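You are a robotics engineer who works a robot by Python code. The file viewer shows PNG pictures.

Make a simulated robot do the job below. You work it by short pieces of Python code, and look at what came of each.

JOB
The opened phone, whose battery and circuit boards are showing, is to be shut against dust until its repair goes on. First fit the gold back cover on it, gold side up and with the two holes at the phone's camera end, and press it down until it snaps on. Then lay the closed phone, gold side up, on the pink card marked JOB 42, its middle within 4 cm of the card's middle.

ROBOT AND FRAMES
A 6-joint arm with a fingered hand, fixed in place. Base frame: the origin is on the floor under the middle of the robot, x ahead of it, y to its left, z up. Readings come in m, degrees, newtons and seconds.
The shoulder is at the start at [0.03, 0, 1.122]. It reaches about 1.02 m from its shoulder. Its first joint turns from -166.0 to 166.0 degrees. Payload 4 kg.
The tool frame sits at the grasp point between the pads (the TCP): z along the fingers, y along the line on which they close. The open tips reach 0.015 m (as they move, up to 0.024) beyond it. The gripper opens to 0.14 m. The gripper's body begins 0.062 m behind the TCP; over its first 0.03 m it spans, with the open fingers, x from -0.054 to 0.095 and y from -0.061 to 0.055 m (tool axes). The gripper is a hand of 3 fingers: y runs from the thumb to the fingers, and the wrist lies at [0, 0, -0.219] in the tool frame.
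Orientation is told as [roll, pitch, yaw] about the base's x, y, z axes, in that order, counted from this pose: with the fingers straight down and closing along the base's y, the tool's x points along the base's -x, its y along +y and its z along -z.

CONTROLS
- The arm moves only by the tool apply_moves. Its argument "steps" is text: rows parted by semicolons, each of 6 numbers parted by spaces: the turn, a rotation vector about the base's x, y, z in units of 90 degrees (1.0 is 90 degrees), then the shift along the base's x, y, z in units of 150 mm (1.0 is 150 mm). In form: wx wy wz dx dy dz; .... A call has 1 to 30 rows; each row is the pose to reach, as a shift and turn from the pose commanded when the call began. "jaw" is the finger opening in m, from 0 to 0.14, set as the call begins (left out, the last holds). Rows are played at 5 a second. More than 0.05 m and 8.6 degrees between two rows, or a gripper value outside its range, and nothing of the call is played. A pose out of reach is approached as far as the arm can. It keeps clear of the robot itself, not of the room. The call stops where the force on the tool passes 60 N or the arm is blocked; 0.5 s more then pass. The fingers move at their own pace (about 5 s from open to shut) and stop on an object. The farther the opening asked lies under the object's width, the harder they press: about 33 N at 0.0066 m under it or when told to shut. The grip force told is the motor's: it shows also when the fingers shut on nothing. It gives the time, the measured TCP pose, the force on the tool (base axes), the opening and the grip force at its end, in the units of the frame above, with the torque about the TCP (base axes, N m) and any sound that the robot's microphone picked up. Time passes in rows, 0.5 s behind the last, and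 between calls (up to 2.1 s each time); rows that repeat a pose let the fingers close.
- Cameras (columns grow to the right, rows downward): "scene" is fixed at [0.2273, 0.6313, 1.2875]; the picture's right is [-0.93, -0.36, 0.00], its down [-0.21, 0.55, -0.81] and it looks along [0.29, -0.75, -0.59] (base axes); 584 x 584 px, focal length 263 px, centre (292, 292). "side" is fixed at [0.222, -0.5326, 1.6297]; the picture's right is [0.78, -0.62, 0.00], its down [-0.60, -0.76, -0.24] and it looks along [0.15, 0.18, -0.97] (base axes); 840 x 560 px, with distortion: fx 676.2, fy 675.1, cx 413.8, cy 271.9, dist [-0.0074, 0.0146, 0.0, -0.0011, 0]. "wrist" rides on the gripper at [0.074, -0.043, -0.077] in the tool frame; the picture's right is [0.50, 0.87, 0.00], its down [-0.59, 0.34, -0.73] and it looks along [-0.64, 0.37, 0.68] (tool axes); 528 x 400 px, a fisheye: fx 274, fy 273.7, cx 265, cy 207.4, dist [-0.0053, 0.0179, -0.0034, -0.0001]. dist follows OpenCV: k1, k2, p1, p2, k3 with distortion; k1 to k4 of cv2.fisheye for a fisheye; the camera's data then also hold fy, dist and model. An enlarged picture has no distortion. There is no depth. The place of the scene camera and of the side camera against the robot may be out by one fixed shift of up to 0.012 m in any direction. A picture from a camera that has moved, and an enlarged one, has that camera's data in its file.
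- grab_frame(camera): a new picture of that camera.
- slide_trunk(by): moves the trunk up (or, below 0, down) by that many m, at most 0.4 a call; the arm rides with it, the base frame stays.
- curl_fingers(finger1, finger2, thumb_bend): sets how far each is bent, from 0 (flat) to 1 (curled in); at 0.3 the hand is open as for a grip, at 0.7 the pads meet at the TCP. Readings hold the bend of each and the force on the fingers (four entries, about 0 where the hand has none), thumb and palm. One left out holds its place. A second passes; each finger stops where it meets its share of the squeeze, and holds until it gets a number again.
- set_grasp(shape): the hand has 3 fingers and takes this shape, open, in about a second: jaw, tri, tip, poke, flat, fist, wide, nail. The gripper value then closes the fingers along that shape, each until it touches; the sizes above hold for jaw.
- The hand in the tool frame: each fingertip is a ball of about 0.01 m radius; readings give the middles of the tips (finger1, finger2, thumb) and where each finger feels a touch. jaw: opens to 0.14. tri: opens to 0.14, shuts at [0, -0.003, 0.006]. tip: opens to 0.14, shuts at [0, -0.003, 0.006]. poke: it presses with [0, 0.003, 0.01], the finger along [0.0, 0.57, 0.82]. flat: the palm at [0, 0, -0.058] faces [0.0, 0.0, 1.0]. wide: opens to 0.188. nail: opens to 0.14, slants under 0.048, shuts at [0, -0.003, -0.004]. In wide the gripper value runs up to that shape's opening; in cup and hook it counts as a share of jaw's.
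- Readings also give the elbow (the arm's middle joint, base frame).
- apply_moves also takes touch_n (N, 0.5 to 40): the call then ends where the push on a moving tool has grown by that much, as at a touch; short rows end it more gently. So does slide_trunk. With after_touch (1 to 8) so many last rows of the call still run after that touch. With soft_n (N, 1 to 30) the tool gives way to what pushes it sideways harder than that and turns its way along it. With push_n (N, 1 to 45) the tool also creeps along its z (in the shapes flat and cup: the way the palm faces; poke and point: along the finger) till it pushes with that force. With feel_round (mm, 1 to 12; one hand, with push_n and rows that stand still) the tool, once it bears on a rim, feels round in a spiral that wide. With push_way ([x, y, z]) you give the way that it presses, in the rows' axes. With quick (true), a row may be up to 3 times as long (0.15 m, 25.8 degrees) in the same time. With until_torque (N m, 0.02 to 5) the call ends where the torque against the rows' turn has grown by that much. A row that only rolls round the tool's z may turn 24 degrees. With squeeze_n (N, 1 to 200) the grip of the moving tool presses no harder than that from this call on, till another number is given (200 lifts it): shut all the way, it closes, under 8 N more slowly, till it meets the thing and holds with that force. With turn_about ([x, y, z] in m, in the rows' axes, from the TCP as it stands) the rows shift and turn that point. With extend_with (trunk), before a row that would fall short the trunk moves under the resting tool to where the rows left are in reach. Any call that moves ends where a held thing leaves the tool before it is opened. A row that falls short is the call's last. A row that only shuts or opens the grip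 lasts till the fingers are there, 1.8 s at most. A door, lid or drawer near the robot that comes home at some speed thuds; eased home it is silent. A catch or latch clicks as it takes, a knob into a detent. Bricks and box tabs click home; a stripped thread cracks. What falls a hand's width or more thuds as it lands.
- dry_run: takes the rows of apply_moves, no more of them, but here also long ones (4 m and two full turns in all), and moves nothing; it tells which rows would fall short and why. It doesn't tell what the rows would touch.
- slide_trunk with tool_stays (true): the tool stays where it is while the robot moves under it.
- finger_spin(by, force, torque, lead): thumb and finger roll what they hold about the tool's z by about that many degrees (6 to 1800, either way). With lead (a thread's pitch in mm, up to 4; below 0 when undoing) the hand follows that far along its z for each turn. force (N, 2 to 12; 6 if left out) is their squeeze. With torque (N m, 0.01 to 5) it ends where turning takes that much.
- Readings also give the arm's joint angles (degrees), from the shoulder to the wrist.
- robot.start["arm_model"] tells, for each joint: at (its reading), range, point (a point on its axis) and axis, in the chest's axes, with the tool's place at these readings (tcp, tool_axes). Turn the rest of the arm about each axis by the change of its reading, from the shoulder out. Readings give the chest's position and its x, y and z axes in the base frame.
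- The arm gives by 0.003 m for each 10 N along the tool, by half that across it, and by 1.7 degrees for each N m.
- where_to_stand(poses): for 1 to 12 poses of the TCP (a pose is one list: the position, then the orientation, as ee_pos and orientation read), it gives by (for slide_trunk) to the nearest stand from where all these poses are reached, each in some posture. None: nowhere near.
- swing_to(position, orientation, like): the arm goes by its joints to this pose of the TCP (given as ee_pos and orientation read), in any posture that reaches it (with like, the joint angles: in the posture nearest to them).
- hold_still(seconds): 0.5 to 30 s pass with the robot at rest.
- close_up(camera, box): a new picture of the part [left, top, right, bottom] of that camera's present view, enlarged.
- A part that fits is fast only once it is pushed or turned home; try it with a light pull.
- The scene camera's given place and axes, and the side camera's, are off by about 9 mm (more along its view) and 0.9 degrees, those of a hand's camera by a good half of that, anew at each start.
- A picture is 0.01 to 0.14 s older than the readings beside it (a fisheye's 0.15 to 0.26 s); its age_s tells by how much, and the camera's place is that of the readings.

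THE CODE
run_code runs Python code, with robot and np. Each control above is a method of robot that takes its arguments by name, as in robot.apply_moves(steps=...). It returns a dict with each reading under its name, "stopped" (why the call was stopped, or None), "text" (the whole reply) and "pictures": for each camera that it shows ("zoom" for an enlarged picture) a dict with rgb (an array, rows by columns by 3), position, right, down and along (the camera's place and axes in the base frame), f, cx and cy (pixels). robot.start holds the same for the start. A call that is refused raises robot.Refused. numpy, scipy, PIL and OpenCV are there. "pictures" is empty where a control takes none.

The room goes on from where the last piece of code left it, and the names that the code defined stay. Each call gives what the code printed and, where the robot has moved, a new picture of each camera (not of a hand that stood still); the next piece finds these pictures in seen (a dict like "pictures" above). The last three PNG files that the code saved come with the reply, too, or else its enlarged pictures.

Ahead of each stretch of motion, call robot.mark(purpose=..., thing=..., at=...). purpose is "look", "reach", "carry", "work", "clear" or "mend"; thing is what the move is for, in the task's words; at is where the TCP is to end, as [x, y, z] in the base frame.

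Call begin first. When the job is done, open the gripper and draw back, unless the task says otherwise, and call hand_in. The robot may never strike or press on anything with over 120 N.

Request:
begin()

```text
The code runs in /workdir/runs/start0.
time_s: 0.0
ee_pos: [0.2872, -0.3614, 0.982]
orientation: [0.0, 0.0, 0.0]
force: [-0.1, 0.8, 0.9]
wrist_torque: [-0.01, -0.01, 0.01]
opening: 0.1399
gripper_force: 0.0
shape: jaw
bend: [0.3, 0.3, 0.3]
finger forces: [0.1, 0.0, 0.1, 0.1, 0.0, 0.0]
fingertips: [[0.0704, 0.0402, 0.0057], [-0.0696, 0.0403, 0.0062], [0.0009, -0.0805, 0.0063]]
joint angles: [54.6, 21.2, 0.0, 141.0, 0.0, 90.0, -144.6]
elbow: [0.1065, -0.1104, 1.4612]
trunk travel left (down, up): [-0.122, 0.468]
chest position: [0.0001, 0.0003, 1.1216]
chest axes: [[1.0, 0.0002, -0.0001], [-0.0002, 1.0, 0.0001], [0.0001, -0.0001, 1.0]]
at 0 s; pictures: scene, wrist, side
```

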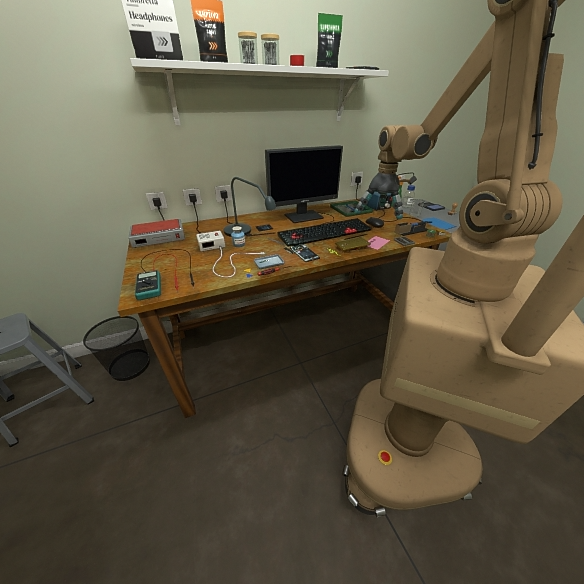

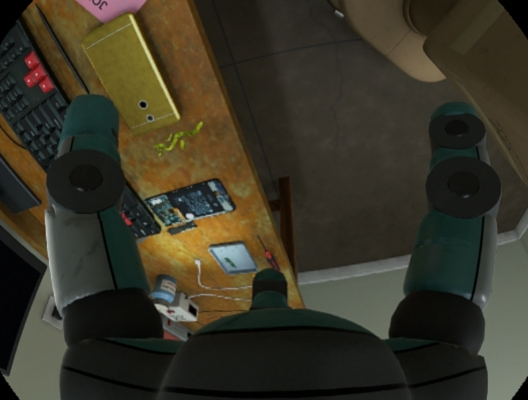

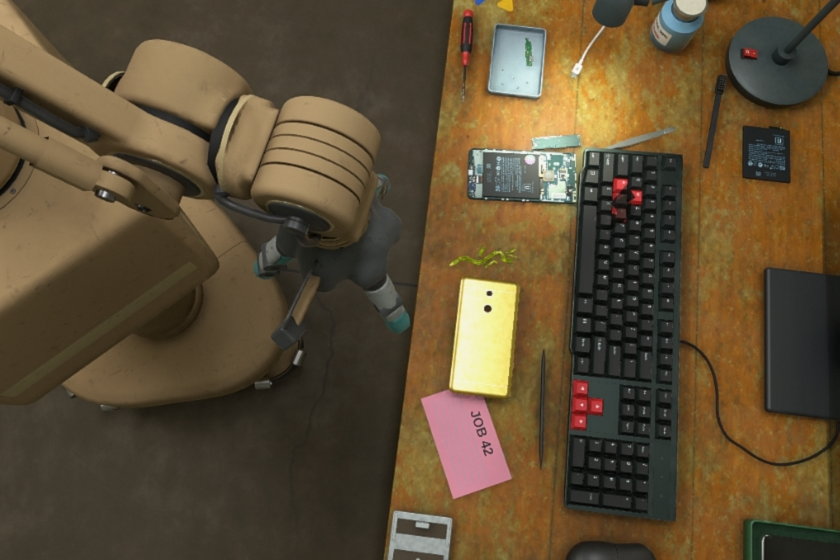

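```python
import numpy as np, cv2
from PIL import Image
s=robot.start
print({k:v for k,v in s.items() if k not in('pictures','text')})
for k,p in s['pictures'].items():
    print(k,{a:b for a,b in p.items() if a!='rgb'})
z1=robot.close_up(camera='side',box=[450,110,610,230])
z2=robot.close_up(camera='side',box=[410,260,570,420])
z3=robot.close_up(camera='scene',box=[280,210,400,290])
for z in (z1,z2,z3):
    print(z['text']); print({a:(b if a!='rgb' else b.shape) for a,b in z['pictures']['zoom'].items()})
```

```text
{'stopped': None, 'time_s': 0.0, 'ee_pos': [0.2872, -0.3614, 0.982], 'orientation': [0.0, 0.0, 0.0], 'force': [-0.1, 0.8, 0.9], 'wrist_torque': [-0.01, -0.01, 0.01], 'opening': 0.1399, 'gripper_force': 0.0, 'shape': 'jaw', 'bend': [0.3, 0.3, 0.3], 'finger forces': [0.1, 0.0, 0.1, 0.1, 0.0, 0.0], 'fingertips': [[0.0704, 0.0402, 0.0057], [-0.0696, 0.0403, 0.0062], [0.0009, -0.0805, 0.0063]], 'joint angles': [54.6, 21.2, 0.0, 141.0, 0.0, 90.0, -144.6], 'elbow': [0.1065, -0.1104, 1.4612], 'trunk travel left (down, up)': [-0.122, 0.468], 'chest position': [0.0001, 0.0003, 1.1216], 'chest axes': [[1.0, 0.0002, -0.0001], [-0.0002, 1.0, 0.0001], [0.0001, -0.0001, 1.0]], 'arm_model': {'at': [54.55, 21.24, 0.0, 140.98, 0.0, 89.99, -144.56], 'range': [[-164.0, 164.0], [-52.0, 84.0], [0.0, 0.0], [28.0, 167.0], [-164.0, 164.0], [-115.0, 115.0], [-172.0, 172.0]], 'point': [[0.0299, 0.0001, -0.1654], [0.0299, 0.0001, 0.0003], [0.0528, -0.0321, 0.102], [0.1063, -0.1073, 0.3395], [0.229, -0.2796, 0.0785], [0.287, -0.3611, 0.0785], [0.287, -0.3611, 0.0135]], 'axis': [[0.0001, -0.0001, -1.0], [0.0, 0.0, 0.0], [0.0, 0.0, 0.0], [0.0, 0.0, 0.0], [0.58, -0.8146, 0.0001], [0.8146, 0.58, 0.0], [0.0001, -0.0002, -1.0]], 'slides': [False, False, False, False, False, False, False], 'tcp':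 [0.287, -0.3611, -0.1405], 'tool_axes': [[-1.0, -0.0002, -0.0001], [-0.0002, 1.0, -0.0002], [0.0001, -0.0002, -1.0]]}}
scene {'position': array([0.2273, 0.6313, 1.2875]), 'right': array([-0.9325, -0.3611,  0.    ]), 'down': array([-0.2126,  0.5491, -0.8082]), 'along': array([ 0.2919, -0.7537, -0.5889]), 'f': 262.9, 'cx': 292.0, 'cy': 292.0, 'age_s': 0.043}
wrist {'position': array([ 0.213 , -0.4034,  1.0597]), 'right': array([-0.5016,  0.8651, -0.0009]), 'down': array([0.5862, 0.3405, 0.7352]), 'along': array([ 0.6363,  0.3682, -0.678 ]), 'f': 274.0, 'cx': 265.0, 'cy': 207.4, 'fy': 273.7, 'dist': array([-0.0053,  0.0179, -0.0034, -0.0001]), 'model': 'fisheye', 'age_s': 0.204}
side {'position': array([ 0.222 , -0.5326,  1.6297]), 'right': array([ 0.784 , -0.6208,  0.    ]), 'down': array([-0.6033, -0.7619, -0.2356]), 'along': array([ 0.1462,  0.1847, -0.9719]), 'f': 676.2, 'cx': 413.8, 'cy': 271.9, 'fy': 675.1, 'dist': array([-0.0074,  0.0146,  0.    , -0.0011,  0.    ]), 'model': 'radial', 'age_s': 0.025}
4.69 times; it has an f, cx and cy of its own
{'position': array([ 0.222 , -0.5326,  1.6297]), 'right': array([ 0.784 , -0.6208,  0.    ]), 'down': array([-0.6033, -0.7619, -0.2356]), 'along': array([ 0.1462,  0.1847, -0.9719]), 'f': 3170.8, 'cx': -125.9, 'cy': 761.2, 'age_s': 0.025, 'rgb': (564, 840, 3)}
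3.52 times; it has an f, cx and cy of its own
{'position': array([ 0.222 , -0.5326,  1.6297]), 'right': array([ 0.784 , -0.6208,  0.    ]), 'down': array([-0.6033, -0.7619, -0.2356]), 'along': array([ 0.1462,  0.1847, -0.9719]), 'f': 2378.1, 'cx': 151.5, 'cy': 41.8, 'age_s': 0.025, 'rgb': (564, 840, 3)}
4.87 times; it has an f, cx and cy of its own
{'position': array([0.2273, 0.6313, 1.2875]), 'right': array([-0.9325, -0.3611,  0.    ]), 'down': array([-0.2126,  0.5491, -0.8082]), 'along': array([ 0.2919, -0.7537, -0.5889]), 'f': 1279.2, 'cx': 58.4, 'cy': 496.4, 'age_s': 0.043, 'rgb': (584, 584, 3)}
at 0 s; pictures: 002_zoom.png, 003_zoom.png, 004_zoom.png
```

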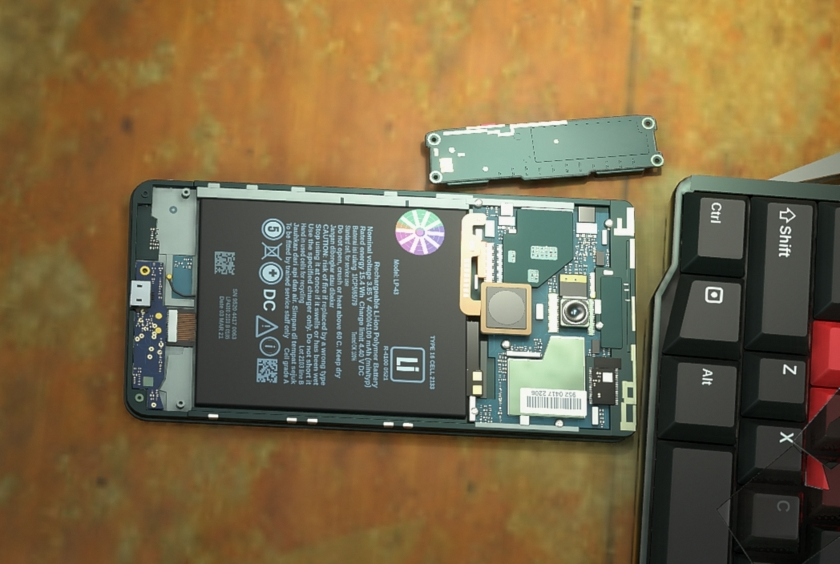

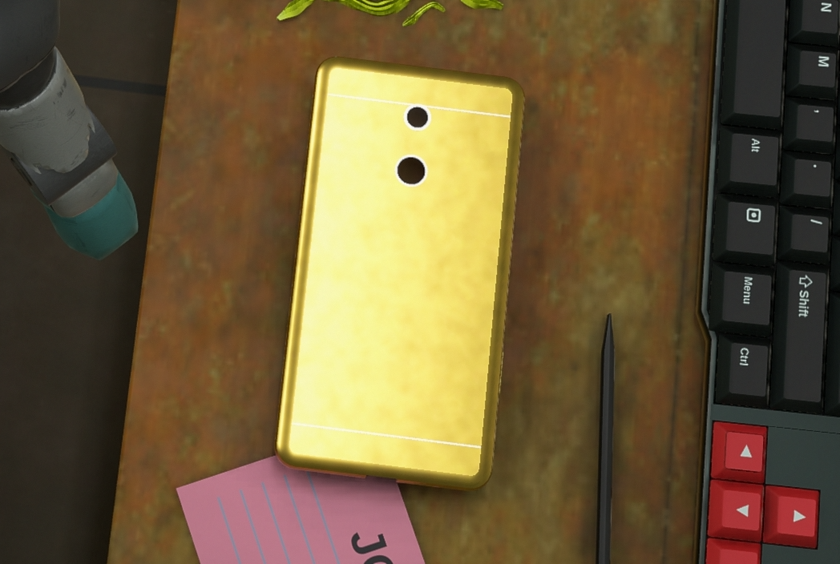

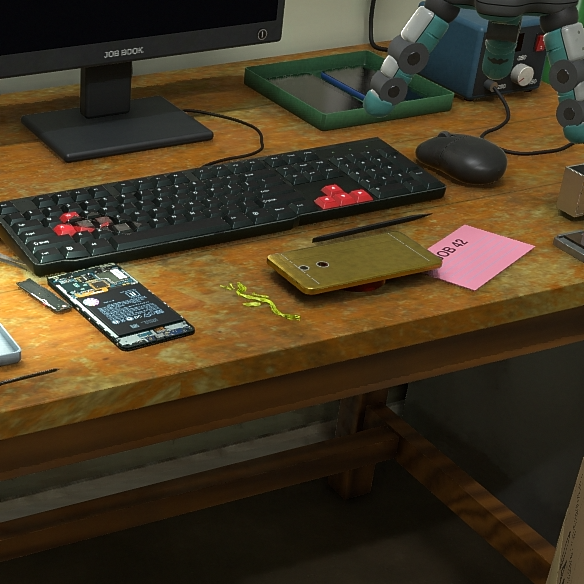

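```python
z4=robot.close_up(camera='scene',box=[330,225,390,265])
z5=robot.close_up(camera='scene',box=[275,232,330,272])
z6=robot.close_up(camera='wrist',box=[60,0,240,150])
for z in (z4,z5,z6):
    print(z['text']); print({a:(b if a!='rgb' else b.shape) for a,b in z['pictures']['zoom'].items()})
```

```text
9.73 times; it has an f, cx and cy of its own
{'position': array([0.2273, 0.6313, 1.2875]), 'right': array([-0.9325, -0.3611,  0.    ]), 'down': array([-0.2126,  0.5491, -0.8082]), 'along': array([ 0.2919, -0.7537, -0.5889]), 'f': 2558.4, 'cx': -369.9, 'cy': 749.5, 'age_s': 0.043, 'rgb': (584, 584, 3)}
10.62 times; it has an f, cx and cy of its own
{'position': array([0.2273, 0.6313, 1.2875]), 'right': array([-0.9325, -0.3611,  0.    ]), 'down': array([-0.2126,  0.5491, -0.8082]), 'along': array([ 0.2919, -0.7537, -0.5889]), 'f': 2791.0, 'cx': 180.5, 'cy': 716.7, 'age_s': 0.043, 'rgb': (584, 584, 3)}
1.69 times; it has an f, cx and cy of its own
{'position': array([ 0.213 , -0.4034,  1.0597]), 'right': array([-0.5016,  0.8651, -0.0009]), 'down': array([0.5862, 0.3405, 0.7352]), 'along': array([ 0.6363,  0.3682, -0.678 ]), 'f': 463.0, 'cx': 570.7, 'cy': 602.2, 'age_s': 0.204, 'rgb': (528, 528, 3)}
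at 0 s; pictures: 005_zoom.png, 006_zoom.png, 007_zoom.png
```

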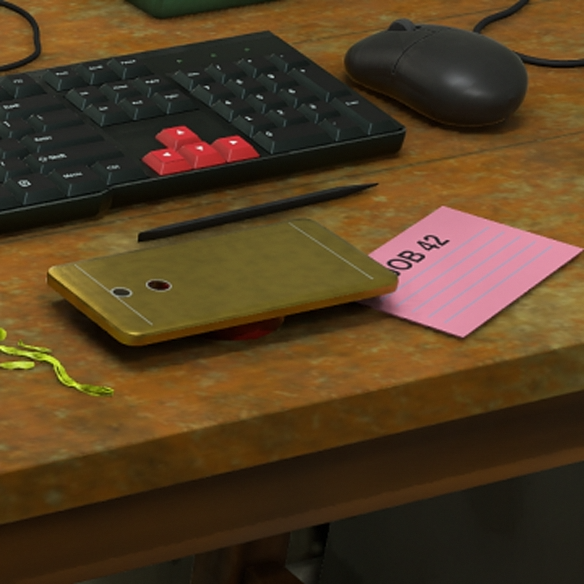

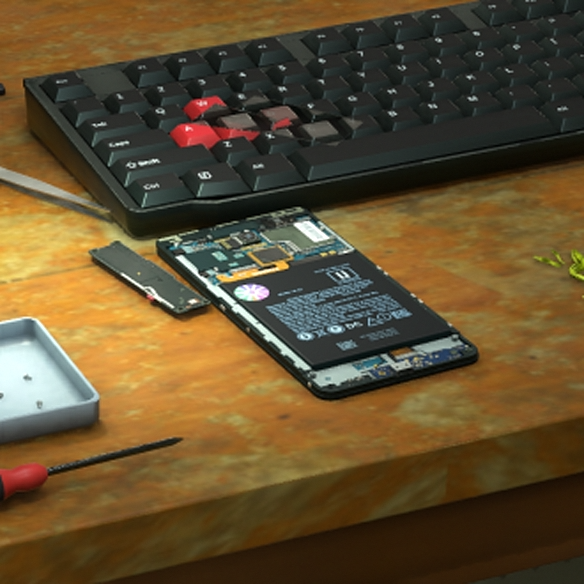

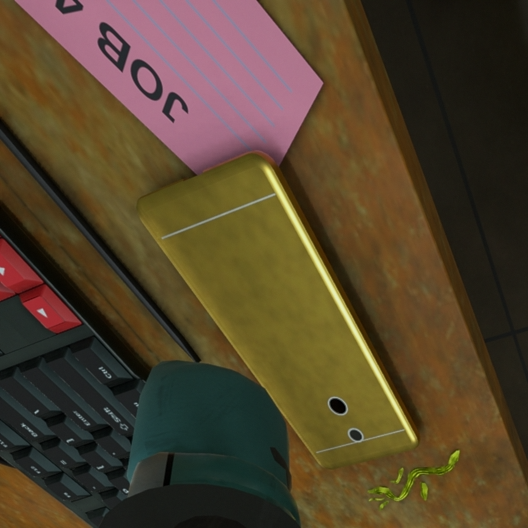

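```python
def Z(z): return z['pictures']['zoom']
def Rm(p): return np.array([p['right'],p['down'],p['along']])
def camray(p,u,v):
    K=np.array([[p['f'],0,p['cx']],[0,p.get('fy',p['f']),p['cy']],[0,0,1.]])
    pt=np.array([[[u,v]]],float)
    if p.get('model')=='fisheye': x,y=cv2.fisheye.undistortPoints(pt,K,np.array(p['dist'],float))[0,0]
    elif p.get('model')=='radial': x,y=cv2.undistortPoints(pt,K,np.array(p['dist'],float))[0,0]
    else: x,y=(u-p['cx'])/p['f'],(v-p['cy'])/p.get('fy',p['f'])
    d=np.array([x,y,1.]); return d/np.linalg.norm(d)
def ray(p,u,v):
    d=Rm(p).T@camray(p,u,v); return np.array(p['position'],float),d/np.linalg.norm(d)
def onz(p,u,v,z):
    o,d=ray(p,u,v); return o+d*(z-o[2])/d[2]
def tri(obs):
    A=np.zeros((3,3));b=np.zeros(3);rs=[ray(*o) for o in obs]
    for o,d in rs:
        M=np.eye(3)-np.outer(d,d);A+=M;b+=M@o
    P=np.linalg.solve(A,b)
    return P,[round(1000*np.linalg.norm(np.cross(P-o,d)),1) for o,d in rs]
np.set_printoptions(precision=4,suppress=True)
D={'small':[(Z(z2),417,117),(Z(z4),122,292),(Z(z6),356,436)],
'big':[(Z(z2),411,170.5),(Z(z4),158.5,285),(Z(z6),337.5,405.5)],
'card':[(Z(z2),177,488),(Z(z4),463,337),(Z(z6),324,83)],
'holo':[(Z(z1),420,232),(Z(z5),251,292),(s['pictures']['wrist'],189,216)]}
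for k,o in D.items():
    print(k,tri(o),tri(o[:2]),tri([o[0],o[2]]),tri(o[1:]))
z7=robot.close_up(camera='wrist',box=[135,160,255,250])
z8=robot.close_up(camera='side',box=[400,370,560,520])
z9=robot.close_up(camera='side',box=[240,160,420,360])
for z in (z7,z8,z9):
    print({a:(b if a!='rgb' else b.shape) for a,b in Z(z).items() if a in('f','cx','cy','rgb')})
```

```text
small (array([ 0.4097, -0.4513,  0.7689]), [np.float64(1.5), np.float64(6.4), np.float64(5.5)]) (array([ 0.4079, -0.4523,  0.7655]), [np.float64(3.5), np.float64(3.5)]) (array([ 0.4098, -0.4515,  0.7767]), [np.float64(1.8), np.float64(1.8)]) (array([ 0.4086, -0.4497,  0.7699]), [np.float64(5.9), np.float64(5.9)])
big (array([ 0.3954, -0.4655,  0.768 ]), [np.float64(1.2), np.float64(6.0), np.float64(5.2)]) (array([ 0.3936, -0.4663,  0.7651]), [np.float64(3.2), np.float64(3.2)]) (array([ 0.3956, -0.4656,  0.7756]), [np.float64(1.6), np.float64(1.6)]) (array([ 0.3945, -0.4643,  0.7689]), [np.float64(5.5), np.float64(5.5)])
card (array([ 0.2587, -0.5019,  0.7471]), [np.float64(0.8), np.float64(4.8), np.float64(5.5)]) (array([ 0.256 , -0.5021,  0.746 ]), [np.float64(2.0), np.float64(2.0)]) (array([ 0.2605, -0.5013,  0.7527]), [np.float64(2.9), np.float64(2.9)]) (array([ 0.259 , -0.5015,  0.7473]), [np.float64(5.1), np.float64(5.1)])
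holo (array([ 0.5773, -0.3414,  0.7562]), [np.float64(2.3), np.float64(6.0), np.float64(4.0)]) (array([ 0.5764, -0.3408,  0.7537]), [np.float64(4.0), np.float64(4.0)]) (array([ 0.5776, -0.3422,  0.761 ]), [np.float64(0.5), np.float64(0.5)]) (array([ 0.5758, -0.3416,  0.7561]), [np.float64(5.0), np.float64(5.0)])
{'f': 1093.2, 'cx': 567.9, 'cy': 274.3, 'rgb': (528, 528, 3)}
{'f': 2533.5, 'cx': 171.3, 'cy': -368.2, 'rgb': (564, 840, 3)}
{'f': 1904.8, 'cx': 655.9, 'cy': 315.6, 'rgb': (564, 840, 3)}
at 0 s; pictures: 008_zoom.png, 009_zoom.png, 010_zoom.png
```

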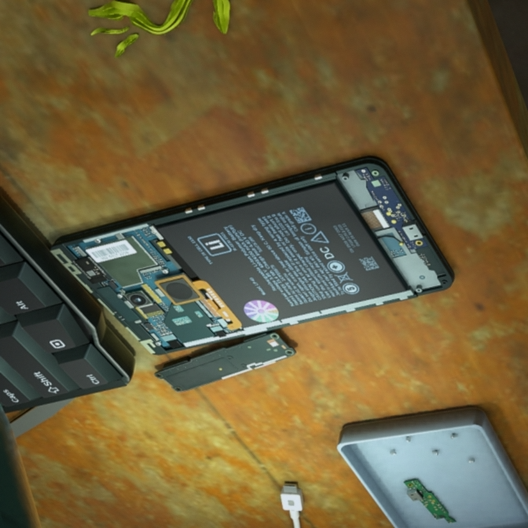

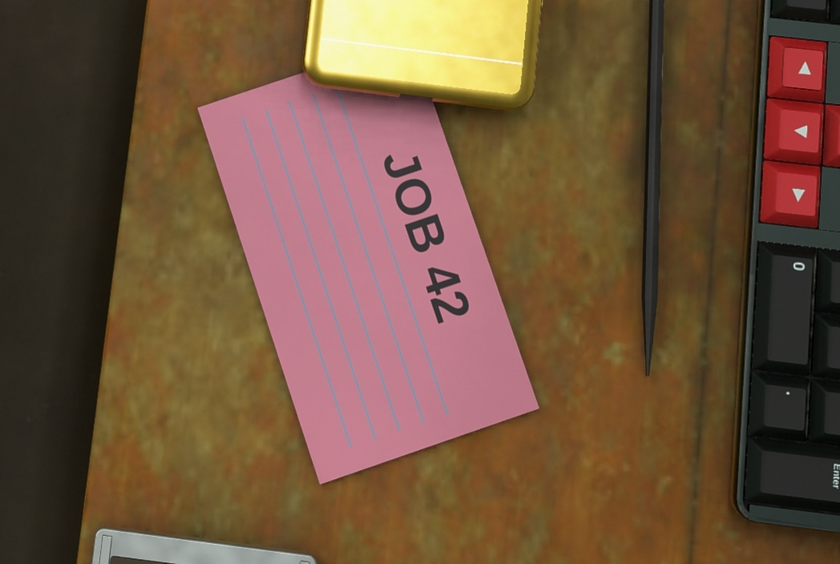

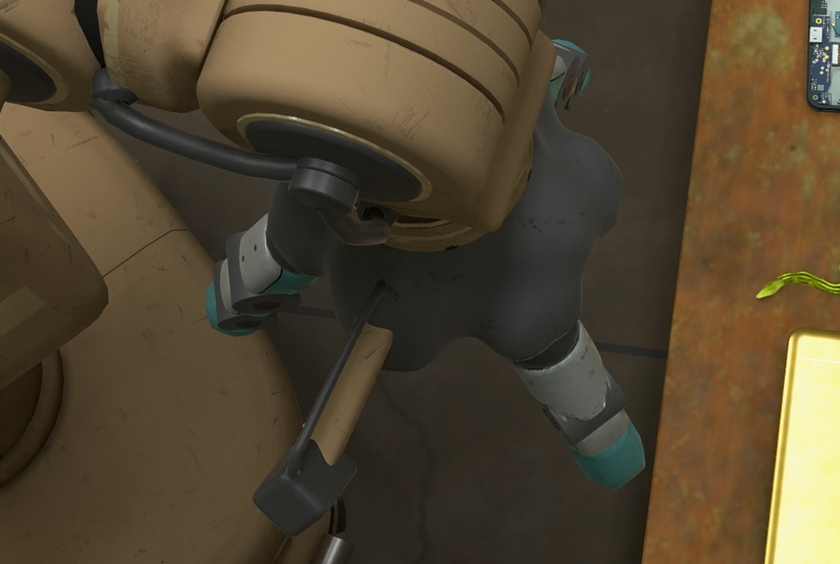

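```python
def proj(p,P):
    P=np.atleast_2d(P).astype(float); X=(P-np.array(p['position']))@Rm(p).T
    K=np.array([[p['f'],0,p['cx']],[0,p.get('fy',p['f']),p['cy']],[0,0,1.]])
    if p.get('model')=='fisheye':
        r=np.hypot(X[:,0],X[:,1]);th=np.arctan2(r,X[:,2]);k=p['dist']
        td=th*(1+k[0]*th**2+k[1]*th**4+k[2]*th**6+k[3]*th**8)
        return np.c_[K[0,0]*td*X[:,0]/r+K[0,2],K[1,1]*td*X[:,1]/r+K[1,2]]
    x=X[:,0]/X[:,2];y=X[:,1]/X[:,2]
    if p.get('model')=='radial':
        k1,k2,p1,p2,k3=p['dist'];r2=x*x+y*y;c=1+k1*r2+k2*r2**2+k3*r2**3
        x,y=x*c+2*p1*x*y+p2*(r2+2*x*x),y*c+p1*(r2+2*y*y)+2*p2*x*y
    return np.c_[K[0,0]*x+K[0,2],K[1,1]*y+K[1,2]]
def ortho(p,c,ang,z,w,h,res):
    # picture right = direction ang, up = ang+90
    a=np.radians(ang);e1=np.array([np.cos(a),np.sin(a)]);e2=np.array([-np.sin(a),np.cos(a)])
    W,H=int(round(w/res)),int(round(h/res))
    U,V=np.meshgrid((np.arange(W)-W/2)*res,-(np.arange(H)-H/2)*res)
    P=np.c_[np.array(c[:2])+U.reshape(-1,1)*e1+V.reshape(-1,1)*e2,np.full(W*H,z)]
    uv=proj(p,P).astype(np.float32)
    return cv2.remap(np.ascontiguousarray(p['rgb']),uv[:,0].reshape(H,W),uv[:,1].reshape(H,W),cv2.INTER_CUBIC)
for n,pts,p,z in [('cover',[(318,56),(526,78),(490,492),(274,468)],Z(z2),0.770),('phone',[(131,179),(636,200),(636,437),(124,420)],Z(z1),0.757),('card',[(198,107),(320,484),(539,408)],Z(z8),0.75)]:
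    Q=np.array([onz(p,u,v,z) for u,v in pts]);print(n,Q,Q.mean(0))
    for i in range(len(Q)):
        d=Q[(i+1)%len(Q)]-Q[i];print('  ',np.linalg.norm(d),np.degrees(np.arctan2(d[1],d[0])))
im=ortho(s['pictures']['side'],[0.42,-0.46],-42,0.753,0.5,0.7,0.0007)
Image.fromarray(im).save('map.png')
```

```text
cover [[ 0.3964 -0.4119  0.77  ]
 [ 0.4516 -0.4662  0.77  ]
 [ 0.3434 -0.5731  0.77  ]
 [ 0.2885 -0.5189  0.77  ]] [ 0.37   -0.4925  0.77  ]
   0.07740146831108619 -44.586510652894184
   0.15205551195852643 -135.32449773760746
   0.07717802824721602 135.3656801620483
   0.15198840261759317 44.759423993806905
phone [[ 0.5232 -0.2748  0.757 ]
 [ 0.6361 -0.3728  0.757 ]
 [ 0.5869 -0.4282  0.757 ]
 [ 0.4736 -0.3318  0.757 ]] [ 0.5549 -0.3519  0.757 ]
   0.14944649734003876 -40.93963245105997
   0.07410557216398463 -131.61304676678557
   0.14867552637299625 139.6162131851587
   0.07554283967773802 48.9898332155595
card [[ 0.2578 -0.5021  0.75  ]
 [ 0.213  -0.623   0.75  ]
 [ 0.2853 -0.6496  0.75  ]] [ 0.252  -0.5916  0.75  ]
   0.12892704390534807 -110.29981499001649
   0.0770161907377321 -20.18058122907879
   0.1500411591241821 100.58403134848587
at 0 s; pictures: map.png
```

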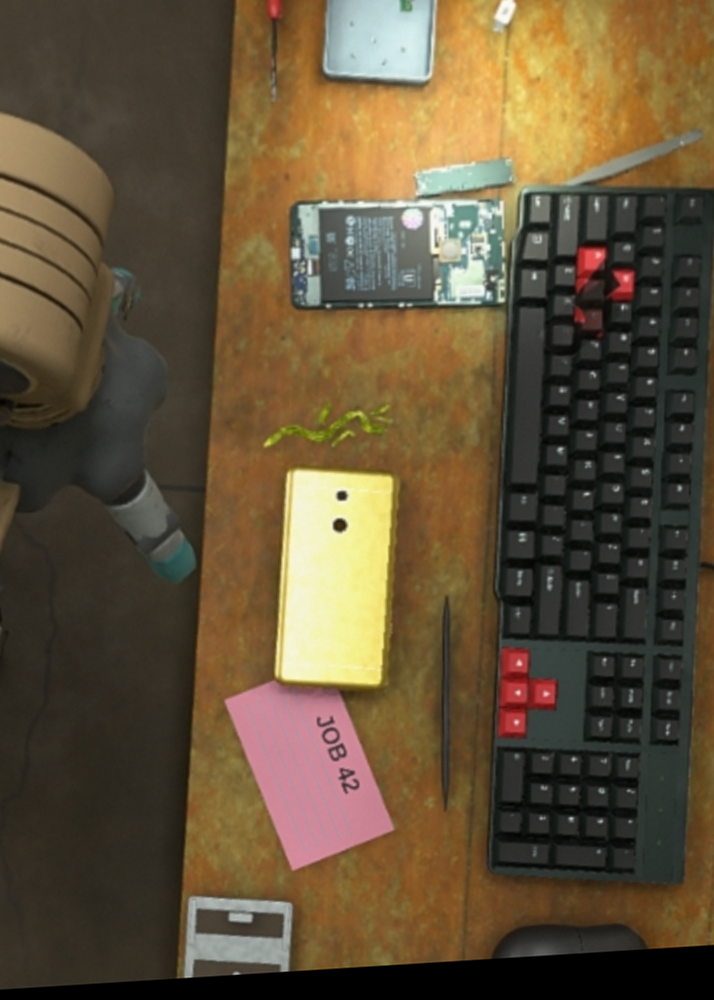

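```python
from scipy.spatial.transform import Rotation as Rot
R0=np.diag([-1.,1,-1])
def toolR(o): return Rot.from_euler('xyz',o,degrees=True).as_matrix()@R0
PICS=[]
last=s
def cu(cam,box,tag):
    p=Z(robot.close_up(camera=cam,box=[int(round(b)) for b in box])); p=dict(p); p['cam']=cam;p['tag']=tag;p['ee']=np.array(last['ee_pos']);p['ori']=np.array(last['orientation']);p['tips']=np.array(last['fingertips']);PICS.append(p);return p
w0a=cu('wrist',[110,60,260,210],'w0')
w0b=cu('wrist',[140,165,245,245],'w0')
w0c=cu('wrist',[75,0,205,140],'w0')
s0ph=cu('side',[453,128,593,222],'s0')
s0all=cu('side',[380,90,700,530],'s0')
s0a=cu('side',[400,100,680,290],'s0')
s0b=cu('side',[390,240,670,430],'s0')
s0c=cu('side',[380,370,660,558],'s0')
s0cv=cu('side',[420,272,550,402],'s0')
c0all=cu('scene',[270,200,400,290],'c0')
c0cv=cu('scene',[332,228,376,258],'c0')
c0ph=cu('scene',[282,236,324,266],'c0')
Image.fromarray(c0cv['rgb']).save('a.png');Image.fromarray(c0ph['rgb']).save('b.png');Image.fromarray(s0ph['rgb']).save('c.png')
print(robot.where_to_stand(poses=[[0.376,-0.51,0.775,0,0,-135.3],[0.54,-0.36,0.765,0,0,139.3],[0.27,-0.58,0.765,0,0,70]]))
```

```text
{'stopped': None, 'text': 'by: 0.0', 'by': 0.0, 'pictures': {}}
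at 0 s; pictures: scene, wrist, side, a.png, b.png, c.png
```

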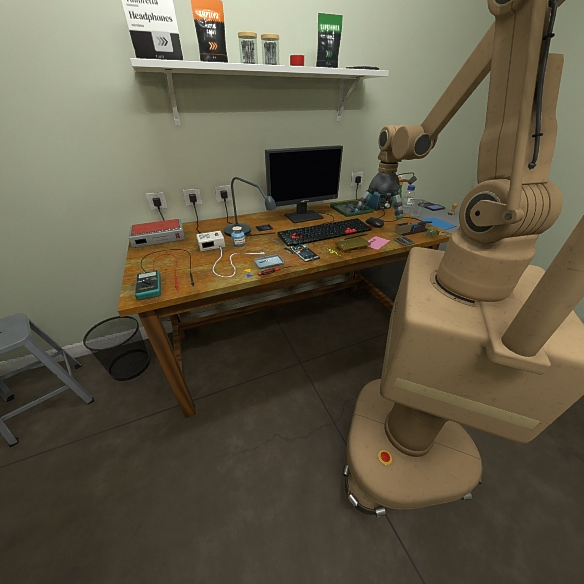

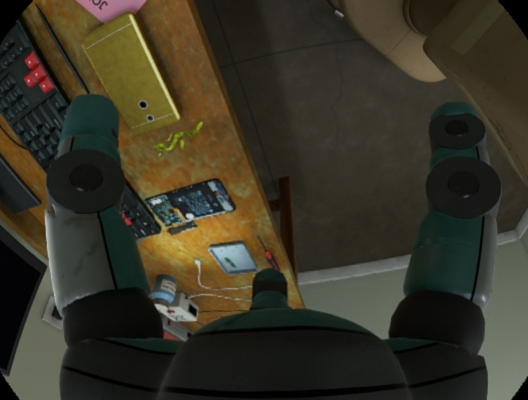

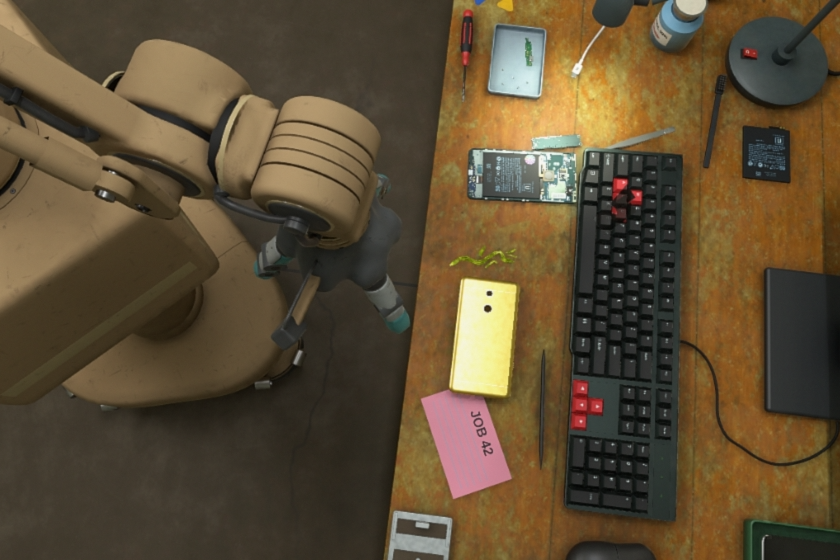

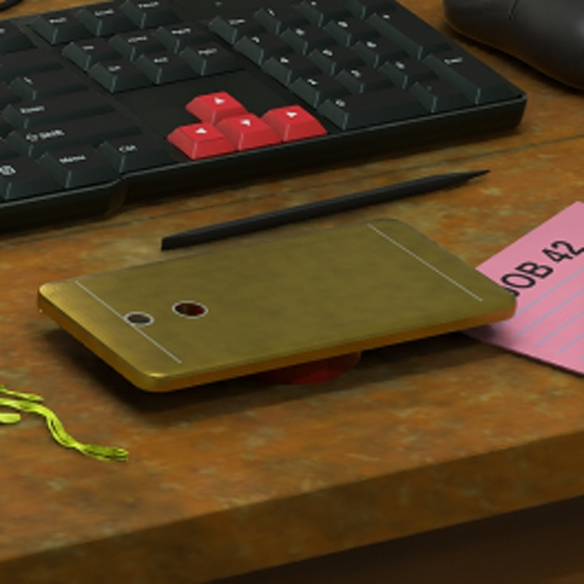

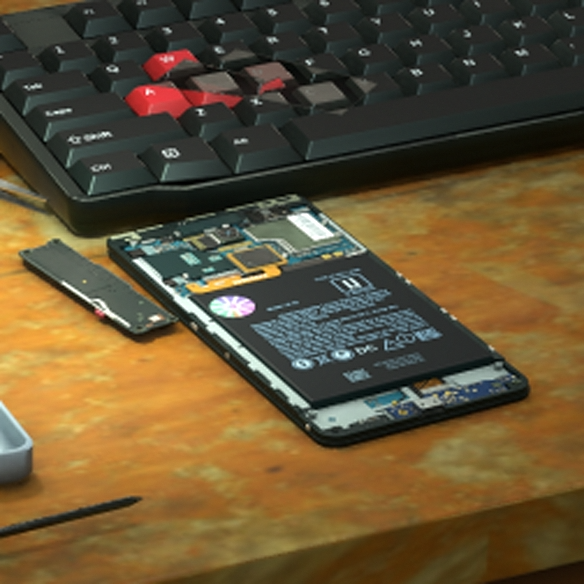

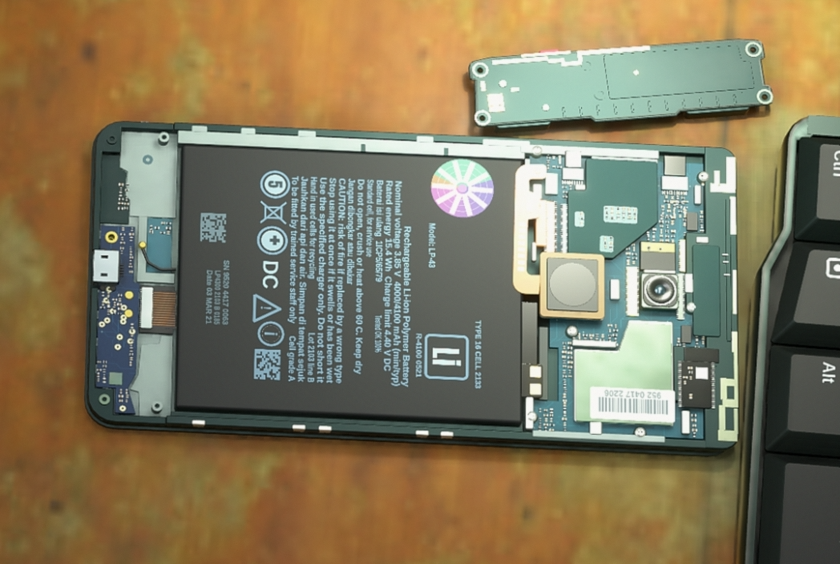

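```python
cmdP=np.array(s['ee_pos']);cmdYaw=0.0
def show(r):
    for k in ('stopped','time_s','ee_pos','orientation','force','wrist_torque','opening','gripper_force','bend','finger forces','fingertips'): print(k,r.get(k))
    print({k:v for k,v in r.items() if k not in ('stopped','time_s','ee_pos','orientation','force','wrist_torque','opening','gripper_force','bend','finger forces','fingertips','text','pictures','chest axes','elbow')})
def rows_for(path,yaws):
    return '; '.join('0 0 %.5f %.5f %.5f %.5f'%((y-cmdYaw)/90,*((np.array(p)-cmdP)/0.15)) for p,y in zip(path,yaws))
def ease(n): 
    t=np.arange(1,n+1)/n; return t*t*(3-2*t)
def play(path,yaws,**kw):
    global cmdP,cmdYaw,last
    r=robot.apply_moves(steps=rows_for(path,yaws),**kw); last=r
    if r['stopped']: cmdP=np.array(r['ee_pos'])
    else: cmdP=np.array(path[-1],float)
    cmdYaw=yaws[-1]; show(r); return r
def go(P,yaw=None,n=6,**kw):
    yaw=cmdYaw if yaw is None else yaw
    e=ease(n); P=np.array(P,float)
    return play([cmdP+(P-cmdP)*t for t in e],[cmdYaw+(yaw-cmdYaw)*t for t in e],**kw)
def u(a): a=np.radians(a); return np.array([np.cos(a),np.sin(a),0])
T=np.array([0.370,-0.4925,0.86])+0.016*u(-45.3)-0.005*u(44.7)
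print(T)
print(robot.dry_run(steps=rows_for([T],[-135.3]))['text'])
robot.mark(purpose='reach',thing='gold back cover',at=[float(T[0]),float(T[1]),0.78])
r=go(T,-135.3,n=25,jaw=0.13)
```

```text
[ 0.3777 -0.5074  0.86  ]
every row is in reach
fingertips at the last pose, as now bent (base frame): [[0.456, -0.486, 0.853], [0.356, -0.585, 0.853], [0.321, -0.45, 0.853]]
stopped None
time_s 5.5
ee_pos [0.3772, -0.5068, 0.8568]
orientation [0.0, 0.1, -135.4]
force [-0.4, 0.4, -0.6]
wrist_torque [0.02, -0.02, 0.02]
opening 0.1302
gripper_force 0.0
bend [0.33, 0.33, 0.33]
finger forces [0.0, 0.0, 0.0, 0.1, 0.1, 0.0]
fingertips [[0.0658, 0.0382, 0.0045], [-0.065, 0.0379, 0.0048], [-0.0008, -0.0753, 0.0061]]
{'shape': 'jaw', 'joint angles': [55.6, 54.6, 0.0, 139.4, 0.0, 90.1, -10.2], "joints allow a turn about the tool's z of": [180.0, -160.0], 'trunk travel left (down, up)': [-0.122, 0.468], 'chest position': [0.0002, 0.0002, 1.1216]}
at 6 s; pictures: scene, wrist, side
```

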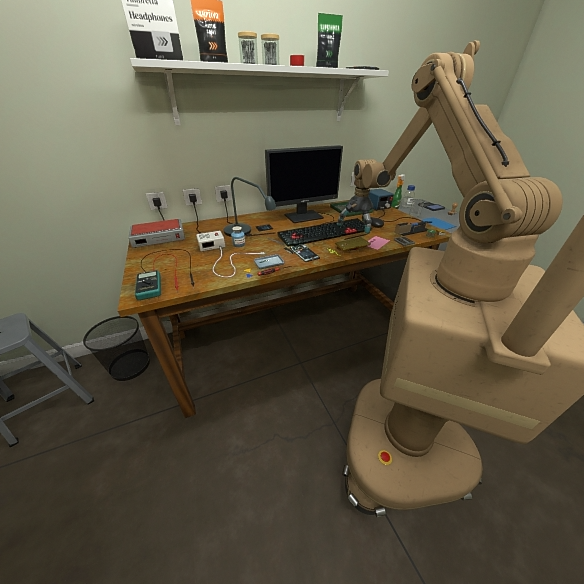

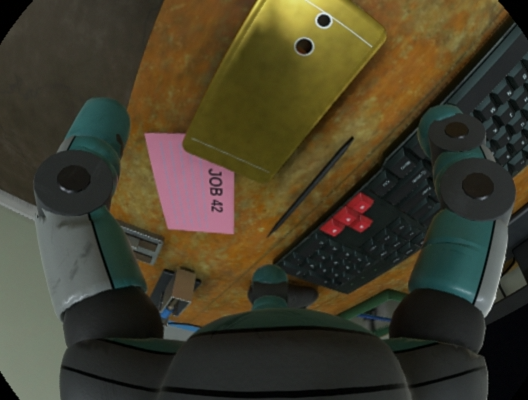

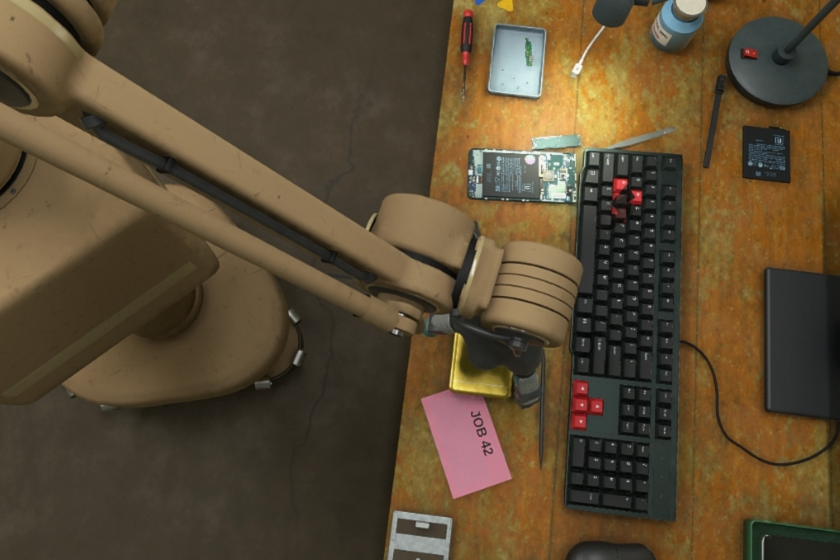

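```python
print({a:b for a,b in seen['wrist'].items() if a!='rgb'})
print({a:b for a,b in r['pictures'].get('wrist',{}).items() if a!='rgb'})
print(r['text'])
g=robot.grab_frame(camera='wrist');print({k:v for k,v in g.items() if k!='pictures'})
w1=dict(g['pictures']['wrist'])
w1a=cu('wrist',[180,0,400,200],'w1')
w1b=cu('wrist',[130,110,290,260],'w1')
w1c=cu('wrist',[260,120,420,290],'w1')
c1=cu('scene',[325,185,395,255],'c1')
for n,p in zip('abc',(w1a,w1b,c1)): Image.fromarray(p['rgb']).save(n+'.png')
for p in (w1a,w1b,w1c): print({a:b for a,b in p.items() if a in('f','cx','cy','position','along')})
```

```text
{'position': array([ 0.401 , -0.4247,  0.9366]), 'right': array([ 0.9644, -0.2646, -0.001 ]), 'down': array([-0.1793, -0.6566,  0.7326]), 'along': array([-0.1944, -0.7064, -0.6806]), 'f': 274.0, 'cx': 265.0, 'cy': 207.4, 'fy': 273.7, 'dist': array([-0.0053,  0.0179, -0.0034, -0.0001]), 'model': 'fisheye', 'age_s': 0.199}
{}
time_s: 5.5
ee_pos: [0.3772, -0.5068, 0.8568]
orientation: [0.0, 0.1, -135.4]
force: [-0.4, 0.4, -0.6]
wrist_torque: [0.02, -0.02, 0.02]
opening: 0.1302
gripper_force: 0.0
shape: jaw
bend: [0.33, 0.33, 0.33]
finger forces: [0.0, 0.0, 0.0, 0.1, 0.1, 0.0]
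fingertips: [[0.0658, 0.0382, 0.0045], [-0.065, 0.0379, 0.0048], [-0.0008, -0.0753, 0.0061]]
joint angles: [55.6, 54.6, 0.0, 139.4, 0.0, 90.1, -10.2]
elbow: [0.1984, -0.2423, 1.3328]
joints allow a turn about the tool's z of: [180.0, -160.0]
trunk travel left (down, up): [-0.122, 0.468]
chest position: [0.0002, 0.0002, 1.1216]
chest axes: [[1.0, 0.0, -0.0002], [0.0, 1.0, 0.0002], [0.0002, -0.0002, 1.0]]
{'stopped': None, 'text': 'taken', 'taken': ''}
{'position': array([ 0.401 , -0.4247,  0.9366]), 'along': array([-0.1944, -0.7064, -0.6806]), 'f': 485.4, 'cx': 195.2, 'cy': 526.2}
{'position': array([ 0.401 , -0.4247,  0.9366]), 'along': array([-0.1944, -0.7064, -0.6806]), 'f': 801.4, 'cx': 451.3, 'cy': 341.8}
{'position': array([ 0.401 , -0.4247,  0.9366]), 'along': array([-0.1944, -0.7064, -0.6806]), 'f': 729.5, 'cx': 29.7, 'cy': 271.8}
at 6 s; pictures: a.png, b.png, c.png
```

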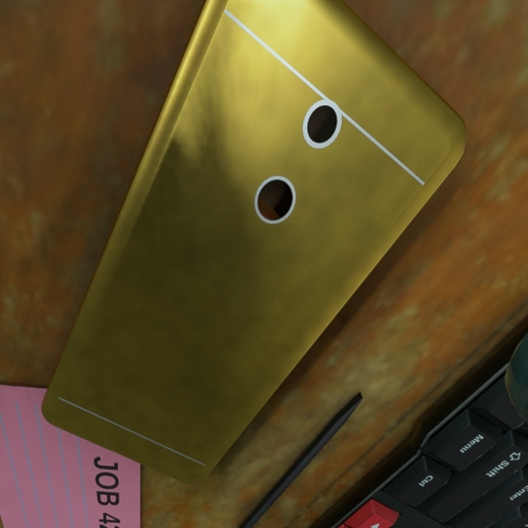

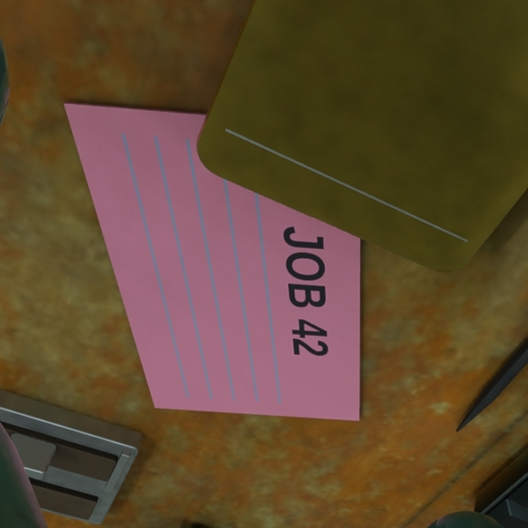

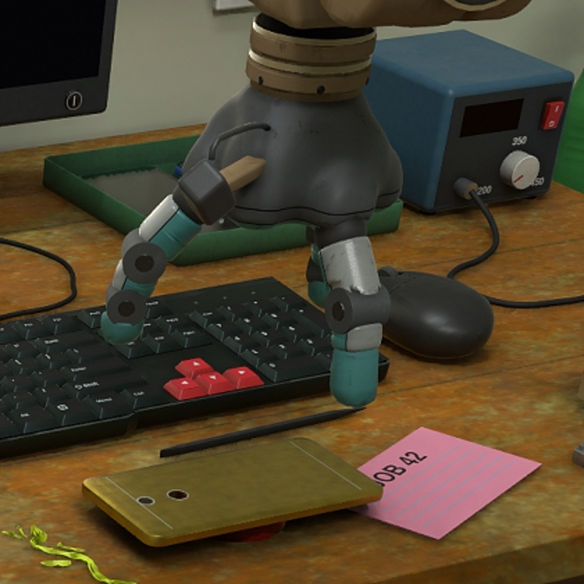

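```python
from scipy.optimize import least_squares
from scipy.sparse import lil_matrix
CAL={'wrist':np.zeros(6),'side':np.zeros(6),'scene':np.zeros(6)}
POSE={}
def cor(p,cal=None,pose=None):
    c=(cal or CAL)[p['cam']]; q=dict(p); R=Rm(p)
    U_,_,Vt=np.linalg.svd(R); R=U_@Vt
    q['position']=np.array(p['position'])+R.T@c[:3]
    R2=Rot.from_rotvec(c[3:]).as_matrix()@R
    pose=POSE if pose is None else pose
    if p['cam']=='wrist' and p['tag'] in pose:
        d=pose[p['tag']]; q['position']=q['position']+d[:3]; R2=R2@Rot.from_rotvec(d[3:]).as_matrix().T
    q['right'],q['down'],q['along']=R2; return q
def hp(im,s1=1.2,s2=10):
    g=np.log(im.astype(np.float32)+12); return cv2.GaussianBlur(g,(0,0),s1)-cv2.GaussianBlur(g,(0,0),s2)
def o2w(c,ang,z,w,h,res,x,y):
    W,H=int(round(w/res)),int(round(h/res)); return np.array([c[0],c[1],z])+(x-W/2)*res*u(ang)-(y-H/2)*res*u(ang+90)
def match(pa,pb,P,half=0.009,srch=0.012,res=0.0003,thr=0.7):
    qa,qb=cor(pa),cor(pb)
    for q in (qa,qb):
        if (P-q['position'])@q['along']<0.02: return None
        uv=proj(q,P)[0];H,W=q['rgb'].shape[:2]
        if not(5<uv[0]<W-5 and 5<uv[1]<H-5): return None
    w=2*(half+srch)+0.006
    A=ortho(qa,P,0,P[2],w,w,res);B=ortho(qb,P,0,P[2],w,w,res)
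    N=A.shape[0];k=int(half/res);m=int(srch/res);c=N//2
    if (A[c-k-4:c+k+4,c-k-4:c+k+4].max(2)==0).mean()>0.01: return None
    a=hp(A)[c-k:c+k+1,c-k:c+k+1];b=hp(B)[c-k-m:c+k+m+1,c-k-m:c+k+m+1]
    S=cv2.matchTemplate(b,a,cv2.TM_CCOEFF_NORMED);y,x=np.unravel_index(S.argmax(),S.shape)
    if S[y,x]<thr or min(x,y)==0 or max(x,y)==2*m: return None
    dx=0.5*(S[y,x-1]-S[y,x+1])/(S[y,x-1]-2*S[y,x]+S[y,x+1]);dy=0.5*(S[y-1,x]-S[y+1,x])/(S[y-1,x]-2*S[y,x]+S[y+1,x])
    Q=P+np.array([(x+dx-m)*res,-(y+dy-m)*res,0])
    return proj(qb,Q)[0],S[y,x],Q-P
side0=dict(s['pictures']['side']);side0['cam']='side';side0['tag']='s0'
mask=np.zeros((560,840),np.uint8)
cv2.fillPoly(mask,[np.array([(446,105),(580,105),(575,250),(563,540),(392,540)])],1)
for poly in ([(465,145),(528,145),(528,132),(583,130),(583,206),(465,203)],[(447,245),(521,245),(521,270),(447,270)],[(458,276),(522,280),(511,402),(447,395)],[(538,347),(548,347),(546,470),(538,470)],[(390,508),(455,512),(455,560),(385,560)]):
    cv2.fillPoly(mask,[np.array(poly)],0)
mask=cv2.erode(mask,np.ones((15,15),np.uint8))
TR={}  # id -> dict(plane, obs list)
def best_side(P):
    best=None
    for p in (s0a,s0b,s0c):
        uv=proj(cor(p),P)[0];m=min(uv[0],uv[1],840-uv[0],564-uv[1])
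        if best is None or m>best[0]: best=(m,p,uv)
    return best[1],best[2]
for v in range(110,540,11):
    for x in range(395,585,11):
        if mask[v,x]:
            P=onz(side0,x,v,0.75);p,uv=best_side(P);TR[('t',x,v)]={'plane':'t','obs':[(p,*uv)]}
ZP={'t':0.75,'c':0.772}
def addview(pb,**kw):
    n=0;ds=[]
    for k,t in TR.items():
        if k[0]!='t': continue
        t['obs']=[o for o in t['obs'] if o[0] is not pb]
        pa,x,y=t['obs'][0];P=onz(cor(pa),x,y,ZP['t'])
        m=match(pa,pb,P,**kw)
        if m: t['obs'].append((pb,*m[0]));ds.append(m[2])
    ds=np.array(ds);print(pb['tag'],len(ds),(np.median(ds,0)*1000,ds.std(0)*1000) if len(ds) else '')
import time;t0=time.time()
for p in (w0a,w0b,w0c,w1a,w1b,w1c,c0all): addview(p,srch=0.016)
print(time.time()-t0)
for n,p in zip('abc',(w0c,s0cv,w0a)): Image.fromarray(p['rgb']).save(n+'.png')
```

```text
w0 49 (array([4.2364, 0.4544, 0.    ]), array([0.9179, 0.4822, 0.    ]))
w0 29 (array([4.1728, 0.3306, 0.    ]), array([0.642 , 0.2558, 0.    ]))
w0 33 (array([5.6002, 0.7305, 0.    ]), array([1.997 , 2.1863, 0.    ]))
w1 6 (array([12.4603, -7.3357,  0.    ]), array([3.1655, 9.805 , 0.    ]))
w1 32 (array([ 12.598 , -11.3062,   0.    ]), array([6.8388, 7.6669, 0.    ]))
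w1 0 
c0 133 (array([-6.0755,  9.0664,  0.    ]), array([3.4901, 4.6354, 0.    ]))
12.081992149353027
at 6 s; pictures: a.png, b.png, c.png
```

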